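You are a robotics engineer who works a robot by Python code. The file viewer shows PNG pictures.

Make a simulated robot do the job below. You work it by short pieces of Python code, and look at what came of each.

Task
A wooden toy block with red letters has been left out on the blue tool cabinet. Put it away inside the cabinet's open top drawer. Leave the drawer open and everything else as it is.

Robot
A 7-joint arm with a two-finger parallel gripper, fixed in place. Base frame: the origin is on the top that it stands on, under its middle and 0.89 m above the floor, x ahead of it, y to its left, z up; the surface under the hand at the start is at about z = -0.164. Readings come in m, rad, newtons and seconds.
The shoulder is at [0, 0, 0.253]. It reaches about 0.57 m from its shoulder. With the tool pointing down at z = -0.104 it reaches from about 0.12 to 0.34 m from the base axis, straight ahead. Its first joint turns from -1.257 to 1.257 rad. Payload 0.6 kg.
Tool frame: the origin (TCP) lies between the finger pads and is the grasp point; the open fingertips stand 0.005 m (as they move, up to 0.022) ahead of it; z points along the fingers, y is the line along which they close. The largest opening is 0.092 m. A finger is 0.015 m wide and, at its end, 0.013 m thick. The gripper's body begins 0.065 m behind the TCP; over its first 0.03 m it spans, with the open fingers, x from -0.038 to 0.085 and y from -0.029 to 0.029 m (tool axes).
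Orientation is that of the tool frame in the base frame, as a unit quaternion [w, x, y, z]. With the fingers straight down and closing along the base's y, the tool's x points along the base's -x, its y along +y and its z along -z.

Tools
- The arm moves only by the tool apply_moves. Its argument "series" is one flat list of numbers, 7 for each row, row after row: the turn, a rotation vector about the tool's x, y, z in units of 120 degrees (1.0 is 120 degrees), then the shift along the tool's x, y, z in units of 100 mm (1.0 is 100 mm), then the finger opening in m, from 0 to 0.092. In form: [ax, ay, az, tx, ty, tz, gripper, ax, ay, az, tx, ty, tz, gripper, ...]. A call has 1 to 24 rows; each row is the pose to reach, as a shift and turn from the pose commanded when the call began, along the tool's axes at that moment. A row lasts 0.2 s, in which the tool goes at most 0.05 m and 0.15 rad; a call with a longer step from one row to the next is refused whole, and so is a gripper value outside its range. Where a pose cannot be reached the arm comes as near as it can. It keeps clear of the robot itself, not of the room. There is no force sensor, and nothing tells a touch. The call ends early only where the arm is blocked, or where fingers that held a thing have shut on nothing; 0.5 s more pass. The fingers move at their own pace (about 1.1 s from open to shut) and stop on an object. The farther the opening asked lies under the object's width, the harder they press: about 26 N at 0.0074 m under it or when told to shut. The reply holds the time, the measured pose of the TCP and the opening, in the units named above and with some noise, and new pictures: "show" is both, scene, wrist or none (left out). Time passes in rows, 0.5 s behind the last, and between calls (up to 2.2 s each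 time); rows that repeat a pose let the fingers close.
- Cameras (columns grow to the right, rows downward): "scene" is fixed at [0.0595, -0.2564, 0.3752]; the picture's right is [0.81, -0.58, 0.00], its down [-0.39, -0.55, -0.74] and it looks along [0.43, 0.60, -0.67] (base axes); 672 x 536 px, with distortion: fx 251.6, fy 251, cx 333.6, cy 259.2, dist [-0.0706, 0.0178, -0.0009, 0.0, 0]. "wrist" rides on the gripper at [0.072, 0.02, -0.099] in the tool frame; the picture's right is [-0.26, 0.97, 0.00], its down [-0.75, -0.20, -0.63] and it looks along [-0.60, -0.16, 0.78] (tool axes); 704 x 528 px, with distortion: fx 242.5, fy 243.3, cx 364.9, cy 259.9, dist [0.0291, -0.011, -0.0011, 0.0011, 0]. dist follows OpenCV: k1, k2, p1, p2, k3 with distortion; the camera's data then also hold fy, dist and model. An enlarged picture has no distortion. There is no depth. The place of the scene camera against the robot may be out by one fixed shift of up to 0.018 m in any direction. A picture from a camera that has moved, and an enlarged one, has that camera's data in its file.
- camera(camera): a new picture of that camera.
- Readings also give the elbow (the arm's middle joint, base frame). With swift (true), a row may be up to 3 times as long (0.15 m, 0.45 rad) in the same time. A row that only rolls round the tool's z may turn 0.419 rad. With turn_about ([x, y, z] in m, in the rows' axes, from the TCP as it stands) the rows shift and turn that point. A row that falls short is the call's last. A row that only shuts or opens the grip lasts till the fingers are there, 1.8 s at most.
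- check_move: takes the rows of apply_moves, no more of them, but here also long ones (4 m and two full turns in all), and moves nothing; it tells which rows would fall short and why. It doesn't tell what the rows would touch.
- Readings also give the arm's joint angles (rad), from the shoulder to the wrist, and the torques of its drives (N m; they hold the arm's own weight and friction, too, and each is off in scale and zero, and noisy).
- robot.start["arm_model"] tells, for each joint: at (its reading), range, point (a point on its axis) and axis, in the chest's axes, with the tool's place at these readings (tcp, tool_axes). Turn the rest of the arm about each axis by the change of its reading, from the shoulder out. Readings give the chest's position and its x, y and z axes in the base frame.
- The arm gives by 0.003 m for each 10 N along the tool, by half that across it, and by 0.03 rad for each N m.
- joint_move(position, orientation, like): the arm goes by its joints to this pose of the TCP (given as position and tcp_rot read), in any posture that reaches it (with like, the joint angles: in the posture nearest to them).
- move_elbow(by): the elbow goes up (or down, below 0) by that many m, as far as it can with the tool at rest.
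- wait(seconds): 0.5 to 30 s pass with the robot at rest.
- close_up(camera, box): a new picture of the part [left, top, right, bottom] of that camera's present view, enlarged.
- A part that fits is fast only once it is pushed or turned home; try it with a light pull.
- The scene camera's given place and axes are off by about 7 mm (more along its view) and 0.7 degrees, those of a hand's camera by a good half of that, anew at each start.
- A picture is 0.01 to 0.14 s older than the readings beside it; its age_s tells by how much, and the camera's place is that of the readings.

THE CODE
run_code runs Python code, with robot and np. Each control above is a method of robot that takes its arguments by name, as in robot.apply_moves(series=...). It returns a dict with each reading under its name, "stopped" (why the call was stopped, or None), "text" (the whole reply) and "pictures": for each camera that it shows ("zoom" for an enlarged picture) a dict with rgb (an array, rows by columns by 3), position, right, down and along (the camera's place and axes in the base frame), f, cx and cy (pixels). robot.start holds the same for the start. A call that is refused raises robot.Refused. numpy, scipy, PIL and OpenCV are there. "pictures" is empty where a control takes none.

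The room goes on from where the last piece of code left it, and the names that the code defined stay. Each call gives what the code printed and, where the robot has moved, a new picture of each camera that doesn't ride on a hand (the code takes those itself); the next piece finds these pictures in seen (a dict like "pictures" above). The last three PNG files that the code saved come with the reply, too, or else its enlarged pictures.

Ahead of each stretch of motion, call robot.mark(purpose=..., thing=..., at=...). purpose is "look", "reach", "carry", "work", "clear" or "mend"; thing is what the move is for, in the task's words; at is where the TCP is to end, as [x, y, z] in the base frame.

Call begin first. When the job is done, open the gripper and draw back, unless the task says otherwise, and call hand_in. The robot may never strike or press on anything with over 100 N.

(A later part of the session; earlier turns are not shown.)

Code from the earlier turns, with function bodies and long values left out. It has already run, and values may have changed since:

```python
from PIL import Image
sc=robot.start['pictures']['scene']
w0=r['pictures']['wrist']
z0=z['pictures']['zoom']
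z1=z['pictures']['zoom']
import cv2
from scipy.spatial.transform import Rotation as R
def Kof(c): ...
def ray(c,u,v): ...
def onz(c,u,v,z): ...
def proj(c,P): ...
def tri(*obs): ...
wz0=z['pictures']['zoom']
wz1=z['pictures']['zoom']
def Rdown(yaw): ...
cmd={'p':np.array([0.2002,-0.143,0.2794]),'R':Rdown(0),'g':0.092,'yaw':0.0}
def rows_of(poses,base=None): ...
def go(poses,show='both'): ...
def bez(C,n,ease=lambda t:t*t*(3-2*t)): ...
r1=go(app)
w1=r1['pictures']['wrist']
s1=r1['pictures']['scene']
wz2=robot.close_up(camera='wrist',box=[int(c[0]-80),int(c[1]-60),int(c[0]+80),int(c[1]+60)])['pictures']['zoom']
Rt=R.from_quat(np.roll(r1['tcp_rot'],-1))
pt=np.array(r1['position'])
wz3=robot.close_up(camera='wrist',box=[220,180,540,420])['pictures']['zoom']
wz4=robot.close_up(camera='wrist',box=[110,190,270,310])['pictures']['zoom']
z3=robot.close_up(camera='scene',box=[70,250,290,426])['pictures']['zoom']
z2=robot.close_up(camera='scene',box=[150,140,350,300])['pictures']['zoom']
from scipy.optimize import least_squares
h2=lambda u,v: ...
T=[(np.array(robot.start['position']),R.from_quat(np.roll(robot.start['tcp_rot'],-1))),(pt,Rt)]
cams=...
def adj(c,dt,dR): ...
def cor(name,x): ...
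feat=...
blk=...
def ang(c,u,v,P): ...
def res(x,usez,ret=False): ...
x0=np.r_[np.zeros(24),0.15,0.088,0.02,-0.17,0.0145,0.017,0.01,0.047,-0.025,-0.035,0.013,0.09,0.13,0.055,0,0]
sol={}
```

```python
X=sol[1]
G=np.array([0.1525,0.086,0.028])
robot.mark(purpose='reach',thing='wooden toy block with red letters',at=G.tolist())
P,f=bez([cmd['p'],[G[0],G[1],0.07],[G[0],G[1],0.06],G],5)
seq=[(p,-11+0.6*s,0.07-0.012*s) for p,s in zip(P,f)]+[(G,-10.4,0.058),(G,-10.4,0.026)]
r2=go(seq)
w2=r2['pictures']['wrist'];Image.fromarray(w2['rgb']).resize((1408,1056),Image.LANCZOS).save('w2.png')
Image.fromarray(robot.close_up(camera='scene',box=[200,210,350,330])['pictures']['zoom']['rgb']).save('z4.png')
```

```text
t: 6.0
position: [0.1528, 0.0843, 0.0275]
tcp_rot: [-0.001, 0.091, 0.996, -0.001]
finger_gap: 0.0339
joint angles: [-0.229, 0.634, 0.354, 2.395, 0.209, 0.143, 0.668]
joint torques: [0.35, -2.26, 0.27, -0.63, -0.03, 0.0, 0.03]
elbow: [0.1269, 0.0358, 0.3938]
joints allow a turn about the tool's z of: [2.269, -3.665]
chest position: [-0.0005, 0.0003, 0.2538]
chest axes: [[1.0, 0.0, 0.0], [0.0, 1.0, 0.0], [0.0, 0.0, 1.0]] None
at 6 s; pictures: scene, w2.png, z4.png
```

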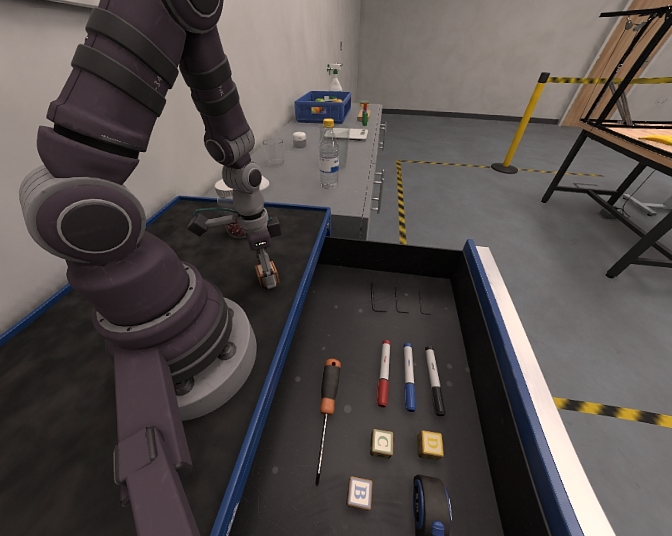

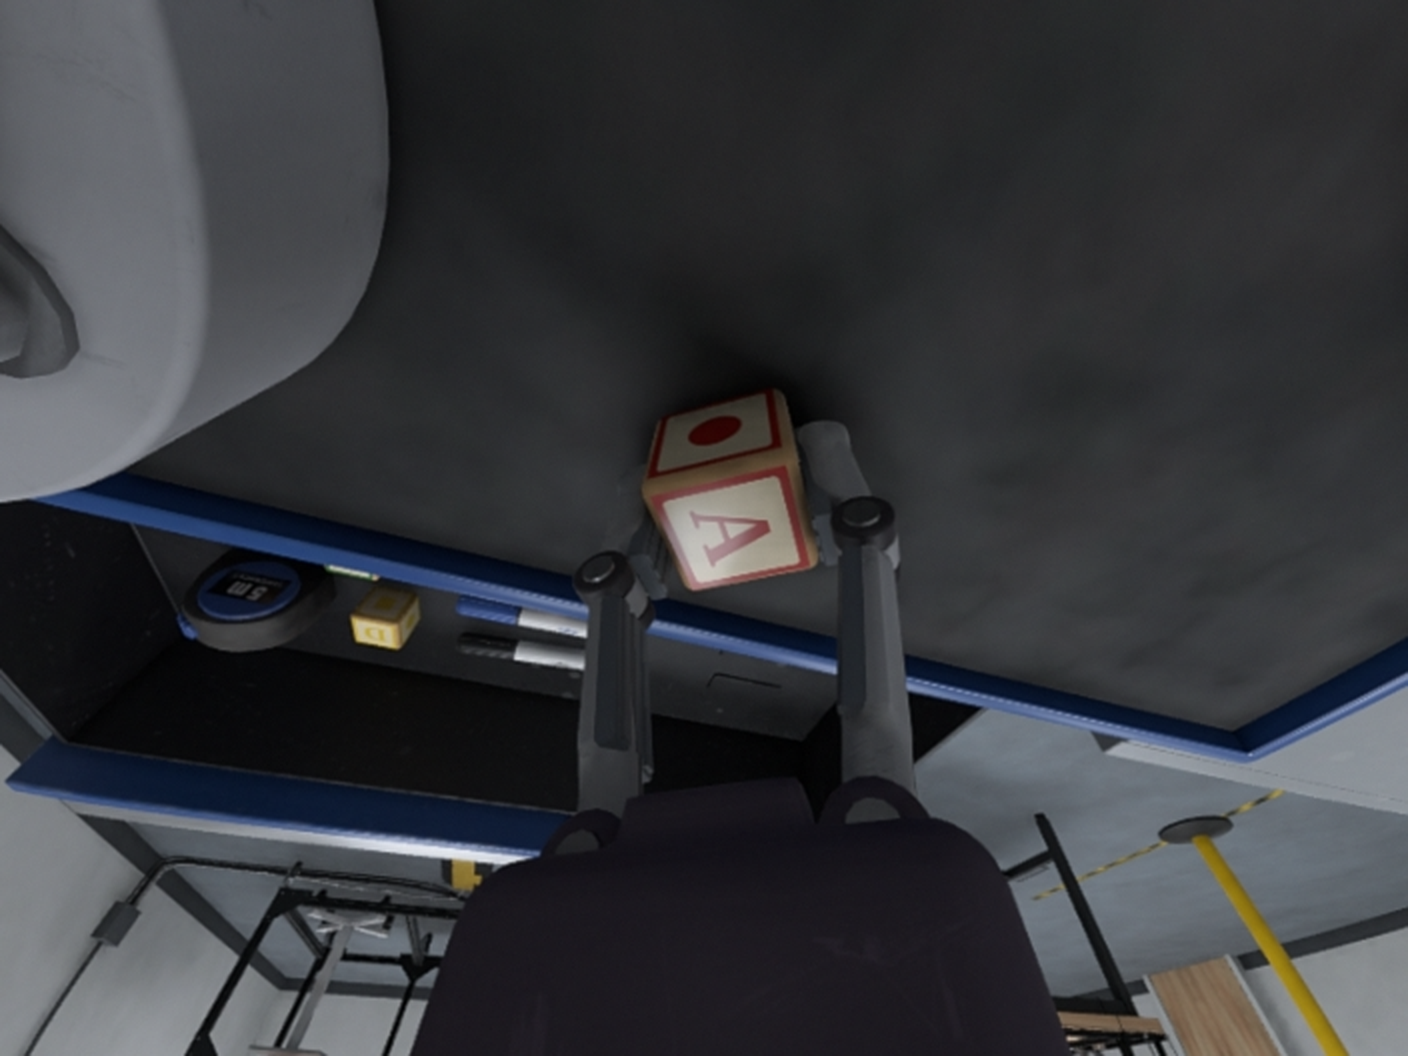

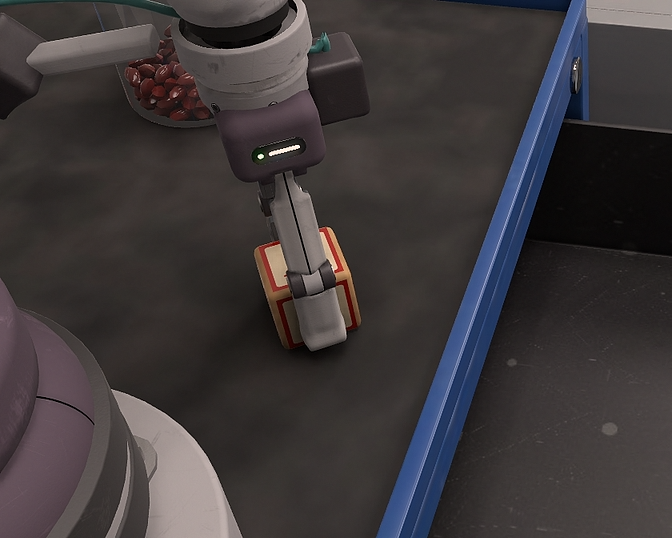

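```python
D=np.array([0.279,-0.025,-0.136])
P,f=bez([G,G+[0,0,0.085],[0.225,0.035,0.12],[D[0],D[1],0.10],[D[0],D[1],0.0],[D[0],D[1],-0.05],D],18,ease=lambda t:0.5*(t*t*(3-2*t))+0.5*(6*t**2-8*t**3+3*t**4))
hp=np.linalg.norm(P[:,:2]-G[:2],axis=1)/np.linalg.norm(D[:2]-G[:2])
yw=np.clip((np.arange(1,19)-2)/10,0,1); yw=yw*yw*(3-2*yw)
carry=[(p,-10.4+55.4*s,0.026) for p,s in zip(P,yw)]
box=lambda c,h:np.array([[c[0]+i*h[0],c[1]+j*h[1],c[2]+k*h[2]] for i in(-1,0,1) for j in(-1,0,1) for k in(-1,1)])
def clr(Q):
    v=(Q[:,0]-Q[:,1])/2**.5
    return np.min(np.hypot(np.maximum(np.maximum(v-0.128,0.10-v),0),np.maximum(Q[:,2]-0.015,0)))
pp=G
for p,y,g in carry:
    B=p+Rdown(y).apply(box([0,0,0.005],[0.018,0.035,0.023]));Cm=p+Rdown(y).apply(box([0.072,0.02,-0.10],[0.028,0.028,0.025]))
    print(p,round(y,1),'step',round(np.linalg.norm(p-pp),3),'block/rim',round(clr(B),3),'cam/rim',round(clr(Cm),3),'cam r',round(np.linalg.norm(Cm[:,:2],axis=1).min(),3));pp=p
print(robot.check_move(series=rows_of(carry))['text'])
im=z1['rgb'].copy();c=cor('z1',X)
for hh,col in[((0.0175,0.0175),(0,255,0)),((0.008,0.043),(255,255,0))]:
    q=proj(c,[D+Rdown(45).apply([i*hh[0],j*hh[1],0.028]) for i,j in[(-1,-1),(-1,1),(1,1),(1,-1)]])
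    cv2.polylines(im,[q.astype(np.int32)],True,col,1)
Image.fromarray(im).save('plan.png')
```

```text
[0.1526 0.0859 0.0331] -10.4 step 0.005 block/rim 0.018 cam/rim 0.126 cam r 0.11
[0.1542 0.0848 0.0468] -10.4 step 0.014 block/rim 0.017 cam/rim 0.135 cam r 0.109
[0.1605 0.0801 0.0661] -8.8 step 0.021 block/rim 0.024 cam/rim 0.146 cam r 0.106
[0.1752 0.0686 0.0844] -4.6 step 0.026 block/rim 0.041 cam/rim 0.154 cam r 0.102
[0.1971 0.0506 0.094 ] 1.6 step 0.03 block/rim 0.051 cam/rim 0.155 cam r 0.105
[0.2216 0.0295 0.091 ] 9.1 step 0.032 block/rim 0.048 cam/rim 0.151 cam r 0.124
[0.2436 0.0095 0.0753] 17.3 step 0.034 block/rim 0.032 cam/rim 0.135 cam r 0.136
[ 0.2599 -0.0058  0.0499] 25.5 step 0.034 block/rim 0.022 cam/rim 0.11 cam r 0.149
[ 0.2699 -0.0156  0.0201] 33.0 step 0.033 block/rim 0.036 cam/rim 0.08 cam r 0.163
[ 0.2752 -0.021  -0.0102] 39.2 step 0.031 block/rim 0.045 cam/rim 0.055 cam r 0.174
[ 0.2776 -0.0236 -0.0387] 43.4 step 0.029 block/rim 0.05 cam/rim 0.04 cam r 0.181
[ 0.2786 -0.0246 -0.0643] 45.0 step 0.026 block/rim 0.051 cam/rim 0.038 cam r 0.184
[ 0.2789 -0.0249 -0.0863] 45.0 step 0.022 block/rim 0.052 cam/rim 0.039 cam r 0.185
[ 0.279  -0.025  -0.1045] 45.0 step 0.018 block/rim 0.052 cam/rim 0.039 cam r 0.185
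[ 0.279  -0.025  -0.1185] 45.0 step 0.014 block/rim 0.052 cam/rim 0.039 cam r 0.185
[ 0.279  -0.025  -0.1284] 45.0 step 0.01 block/rim 0.052 cam/rim 0.039 cam r 0.185
[ 0.279  -0.025  -0.1341] 45.0 step 0.006 block/rim 0.052 cam/rim 0.039 cam r 0.185
[ 0.279 -0.025 -0.136] 45.0 step 0.002 block/rim 0.052 cam/rim 0.039 cam r 0.185
every row is in reach
at 6 s; pictures: scene, plan.png
```

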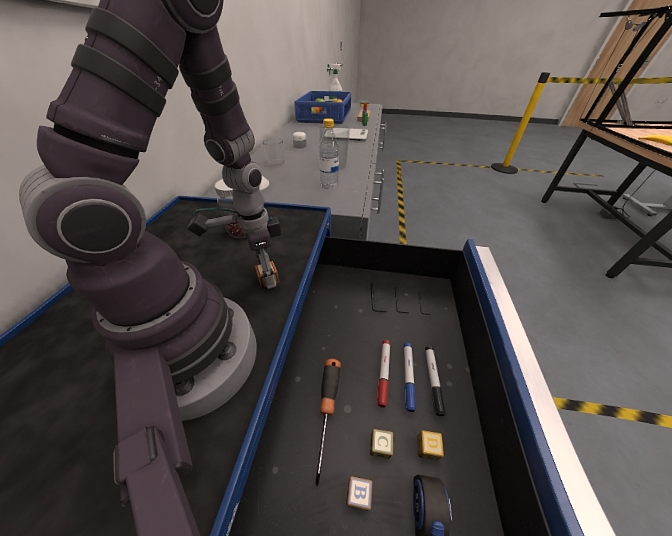

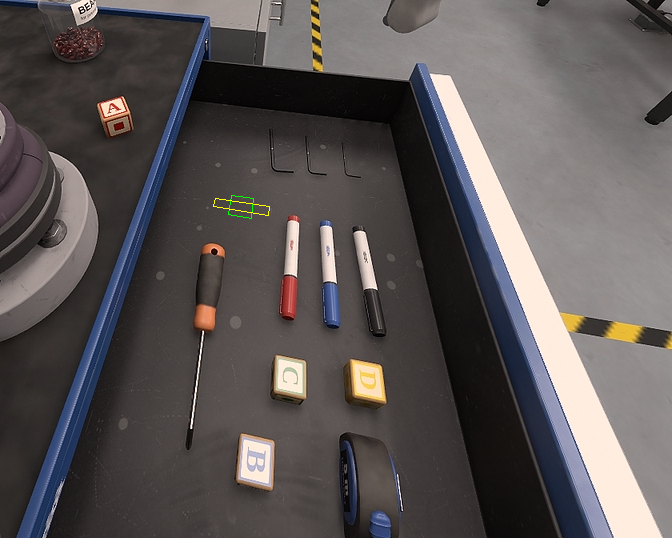

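```python
robot.mark(purpose='carry',thing='wooden toy block with red letters',at=D.tolist())
r3=go(carry)
w3=r3['pictures']['wrist'];Image.fromarray(w3['rgb']).resize((1408,1056),Image.LANCZOS).save('w3.png')
z5=robot.close_up(camera='scene',box=[295,270,407,360])['pictures']['zoom'];Image.fromarray(z5['rgb']).save('z5.png')
```

```text
t: 10.1
position: [0.28, -0.0262, -0.1355]
tcp_rot: [-0.001, -0.383, 0.924, -0.001]
finger_gap: 0.0339
joint angles: [0.075, 1.651, -0.026, 1.1, -0.026, 0.389, -0.85]
joint torques: [0.49, -3.39, -0.16, -1.55, 0.06, -0.07, 0.06]
elbow: [0.1885, -0.0142, 0.2187]
joints allow a turn about the tool's z of: [5.061, -3.316]
chest position: [-0.0005, 0.0003, 0.2538]
chest axes: [[1.0, 0.0, 0.0], [0.0, 1.0, 0.0], [0.0, 0.0, 1.0]] None
at 10 s; pictures: scene, w3.png, z5.png
```

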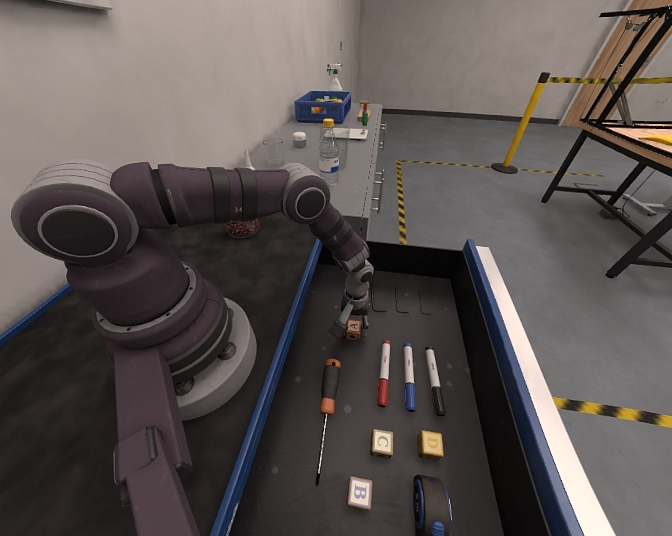

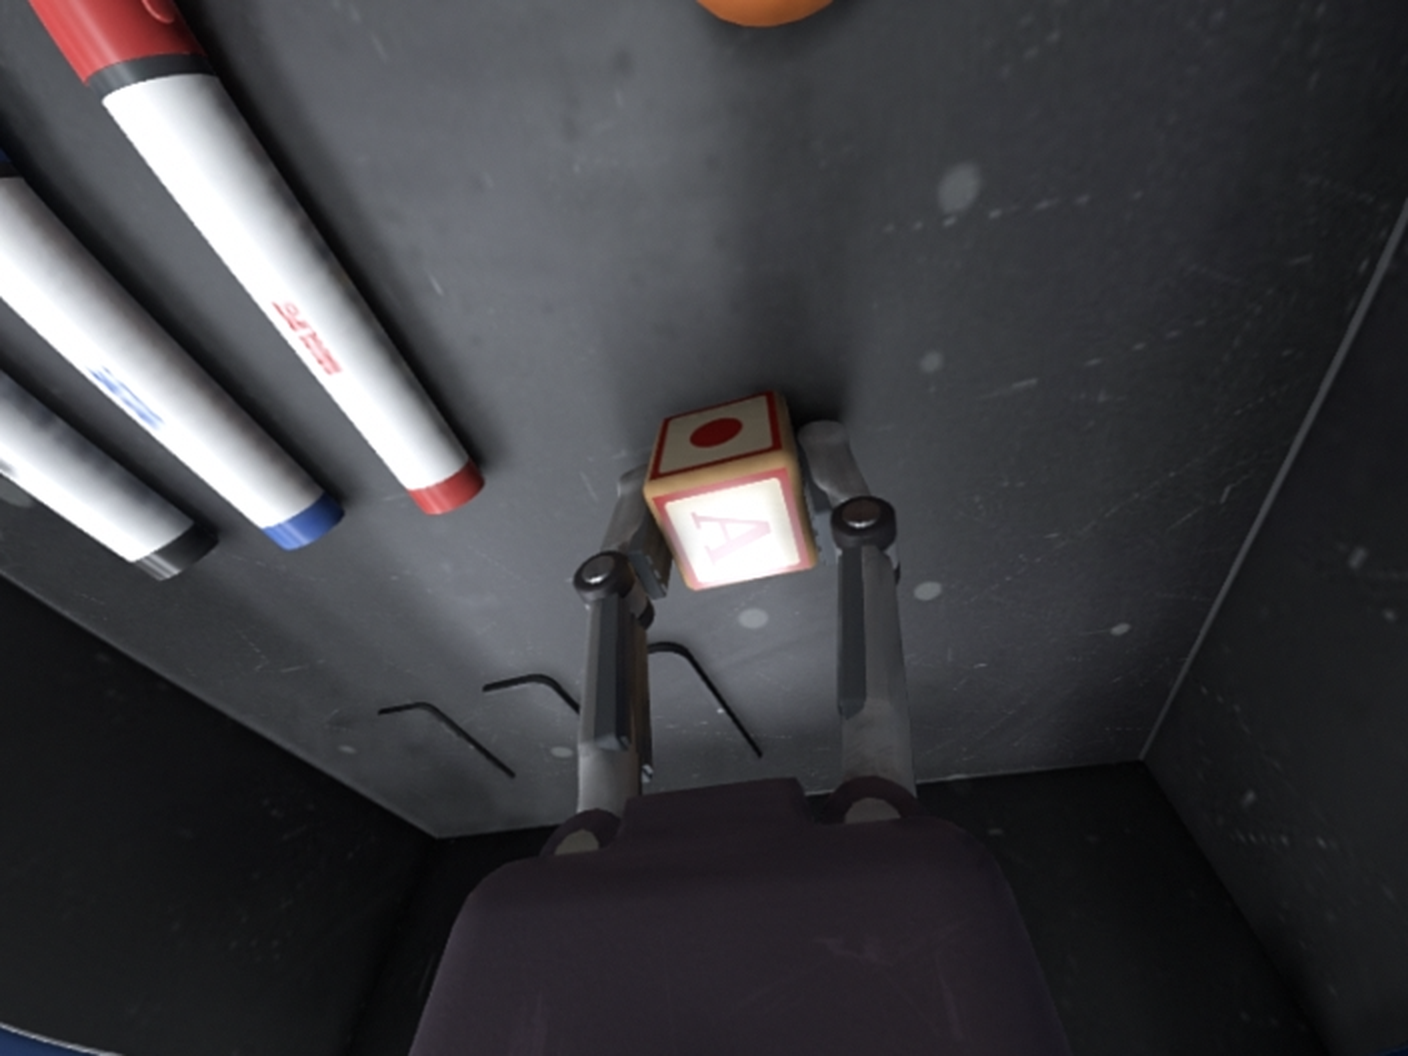

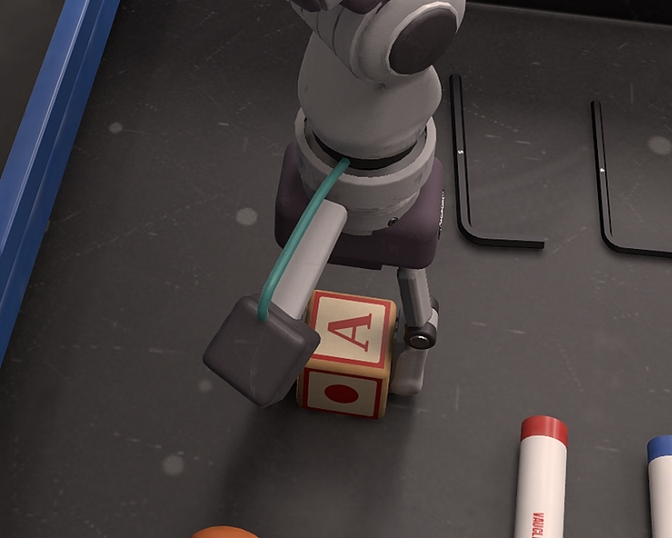

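```python
T.append((np.array(r3['position']),R.from_quat(np.roll(r3['tcp_rot'],-1))))
cams['w3']=(w3,2);cams['z5']=(z5,None)
a,b=cor('w3',X),cor('z5',X)
for n,p,q in [('spot',(959,186),(173,465)),('spot',(928,591),(246,216)),('spot',(1120,629),(115,127)),('spot',(560,751),(659,145)),('dot centre',(716,432),(341,394)),('frame bottom',(773,393),(301,407)),('frame bottom',(666,420),(378,418)),('top',(783,467),(305,359)),('top',(655,494),(384,367))]:
    print(n,tri((a,*h2(*p)),(b,*q)))
```

```text
spot (array([ 0.2053, -0.0159, -0.1624]), [np.float64(0.0012463591763195016), np.float64(0.0012463591763195799)])
spot (array([ 0.2919,  0.0573, -0.1566]), [np.float64(0.0006950280026060892), np.float64(0.000695028002606135)])
spot (array([ 0.2739,  0.1344, -0.1596]), [np.float64(0.00018740396283758884), np.float64(0.000187403962837547)])
spot (array([ 0.4712, -0.015 , -0.1626]), [np.float64(0.0008512812461876985), np.float64(0.0008512812461877405)])
dot centre (array([ 0.2744, -0.032 , -0.1587]), [np.float64(0.0004501585764598956), np.float64(0.00045015857645984696)])
frame bottom (array([ 0.2657, -0.0183, -0.1799]), [np.float64(6.445972230318184e-05), np.float64(6.445972230319759e-05)])
frame bottom (array([ 0.2845, -0.0433, -0.1713]), [np.float64(0.00019269044454981203), np.float64(0.00019269044454979278)])
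top (array([ 0.2657, -0.019 , -0.1412]), [np.float64(0.0012731517502637814), np.float64(0.0012731517502637844)])
top (array([ 0.2861, -0.0416, -0.138 ]), [np.float64(0.00023595574875266982), np.float64(0.00023595574875266947)])
at 10 s; pictures: none, as the robot has not moved
```

```python
for n,p,cn,q in [('spot',(959,186),'wz1',(399,131)),('spot',(928,591),'wz1',(461,186)),('spot',(752,618),'wz1',(430,225)),('h1c',(680,649),'wz1',(418,245)),('h1e',(760,755),'wz1',(466,268)),('h3e',(514,776),'wz3',h2(733,607)),('h3c',(424,705),'wz3',h2(602,579)),('h2c',(542,679),'wz3',h2(629,499)),('spot',(560,751),'wz3',h2(732,557))]:
    print(n,tri((a,*h2(*p)),(cor(cn,X),*q)))
```

```text
spot (array([ 0.206 , -0.0192, -0.1514]), [np.float64(0.0005793731415788412), np.float64(0.0005793731415788748)])
spot (array([ 0.2936,  0.0592, -0.1586]), [np.float64(0.001163724790481752), np.float64(0.0011637247904818225)])
spot (array([ 0.338 ,  0.0163, -0.162 ]), [np.float64(0.0010092184379376958), np.float64(0.0010092184379377263)])
h1c (array([ 0.3616, -0.0029, -0.1569]), [np.float64(0.0023532546149853915), np.float64(0.0023532546149853725)])
h1e (array([ 0.4211,  0.0693, -0.1591]), [np.float64(0.0021086296793828814), np.float64(0.002108629679382925)])
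h3e (array([ 0.5016, -0.0281, -0.1591]), [np.float64(0.0001417210283395179), np.float64(0.00014172102833945)])
h3c (array([ 0.4544, -0.0785, -0.16  ]), [np.float64(0.0005084863095021319), np.float64(0.0005084863095021192)])
h2c (array([ 0.4082, -0.0399, -0.1586]), [np.float64(0.00035883389670219565), np.float64(0.00035883389670211086)])
spot (array([ 0.4691, -0.0144, -0.1615]), [np.float64(0.0002872894048804301), np.float64(0.00028728940488042127)])
at 10 s; pictures: none, as the robot has not moved
```

```python
E=np.array([0.279,-0.025,0.10])
robot.mark(purpose='clear',thing='wooden toy block with red letters',at=E.tolist())
P,f=bez([D,E],9)
seq=[(D,45,0.056)]+[(p,45,0.056+0.036*float(np.clip((p[2]+0.08)/0.15,0,1))) for p in P]
r4=go(seq)
w4=r4['pictures']['wrist'];Image.fromarray(w4['rgb']).save('w4.png')
z6=robot.close_up(camera='scene',box=[200,200,620,536])['pictures']['zoom']
Image.fromarray(np.hstack([z1['rgb'],z6['rgb']])).save('cmp.png')
```

```text
t: 13.1
position: [0.2799, -0.0255, 0.1007]
tcp_rot: [0.0, -0.383, 0.924, 0.0]
finger_gap: 0.0919
joint angles: [0.096, 0.6, 0.003, 1.717, -0.002, 0.824, -0.878]
joint torques: [0.33, -2.82, -0.06, -2.19, 0.02, 0.04, 0.03]
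elbow: [0.1249, -0.0132, 0.3982]
joints allow a turn about the tool's z of: [4.363, -2.618]
chest position: [-0.0005, 0.0003, 0.2538]
chest axes: [[1.0, 0.0, 0.0], [0.0, 1.0, 0.0], [0.0, 0.0, 1.0]] None
at 13 s; pictures: scene, w4.png, cmp.png
```

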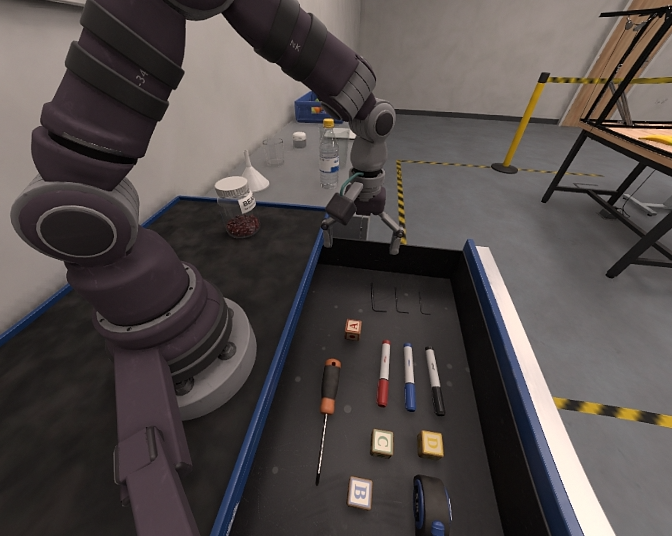

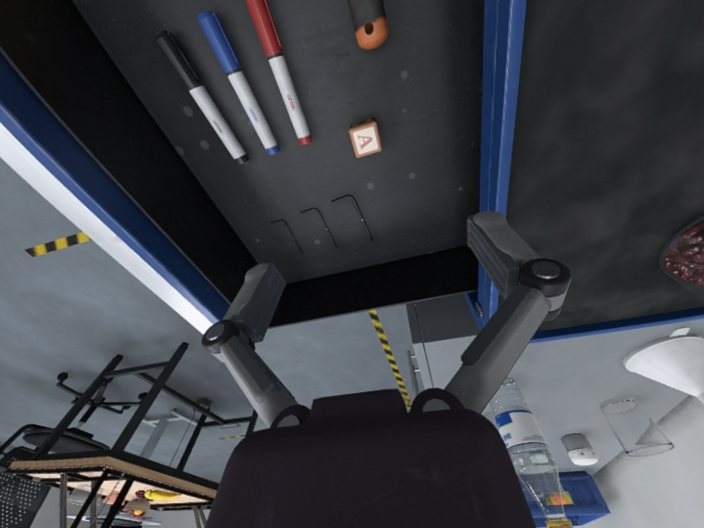

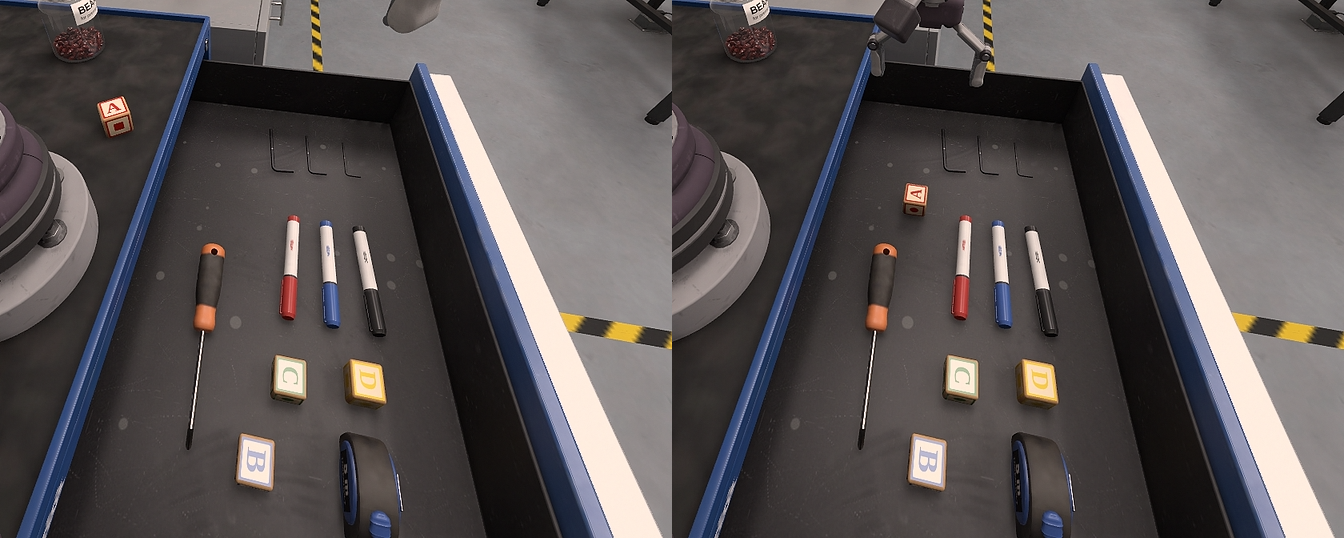

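Request:
hand_in()

```text
Handed in.
```

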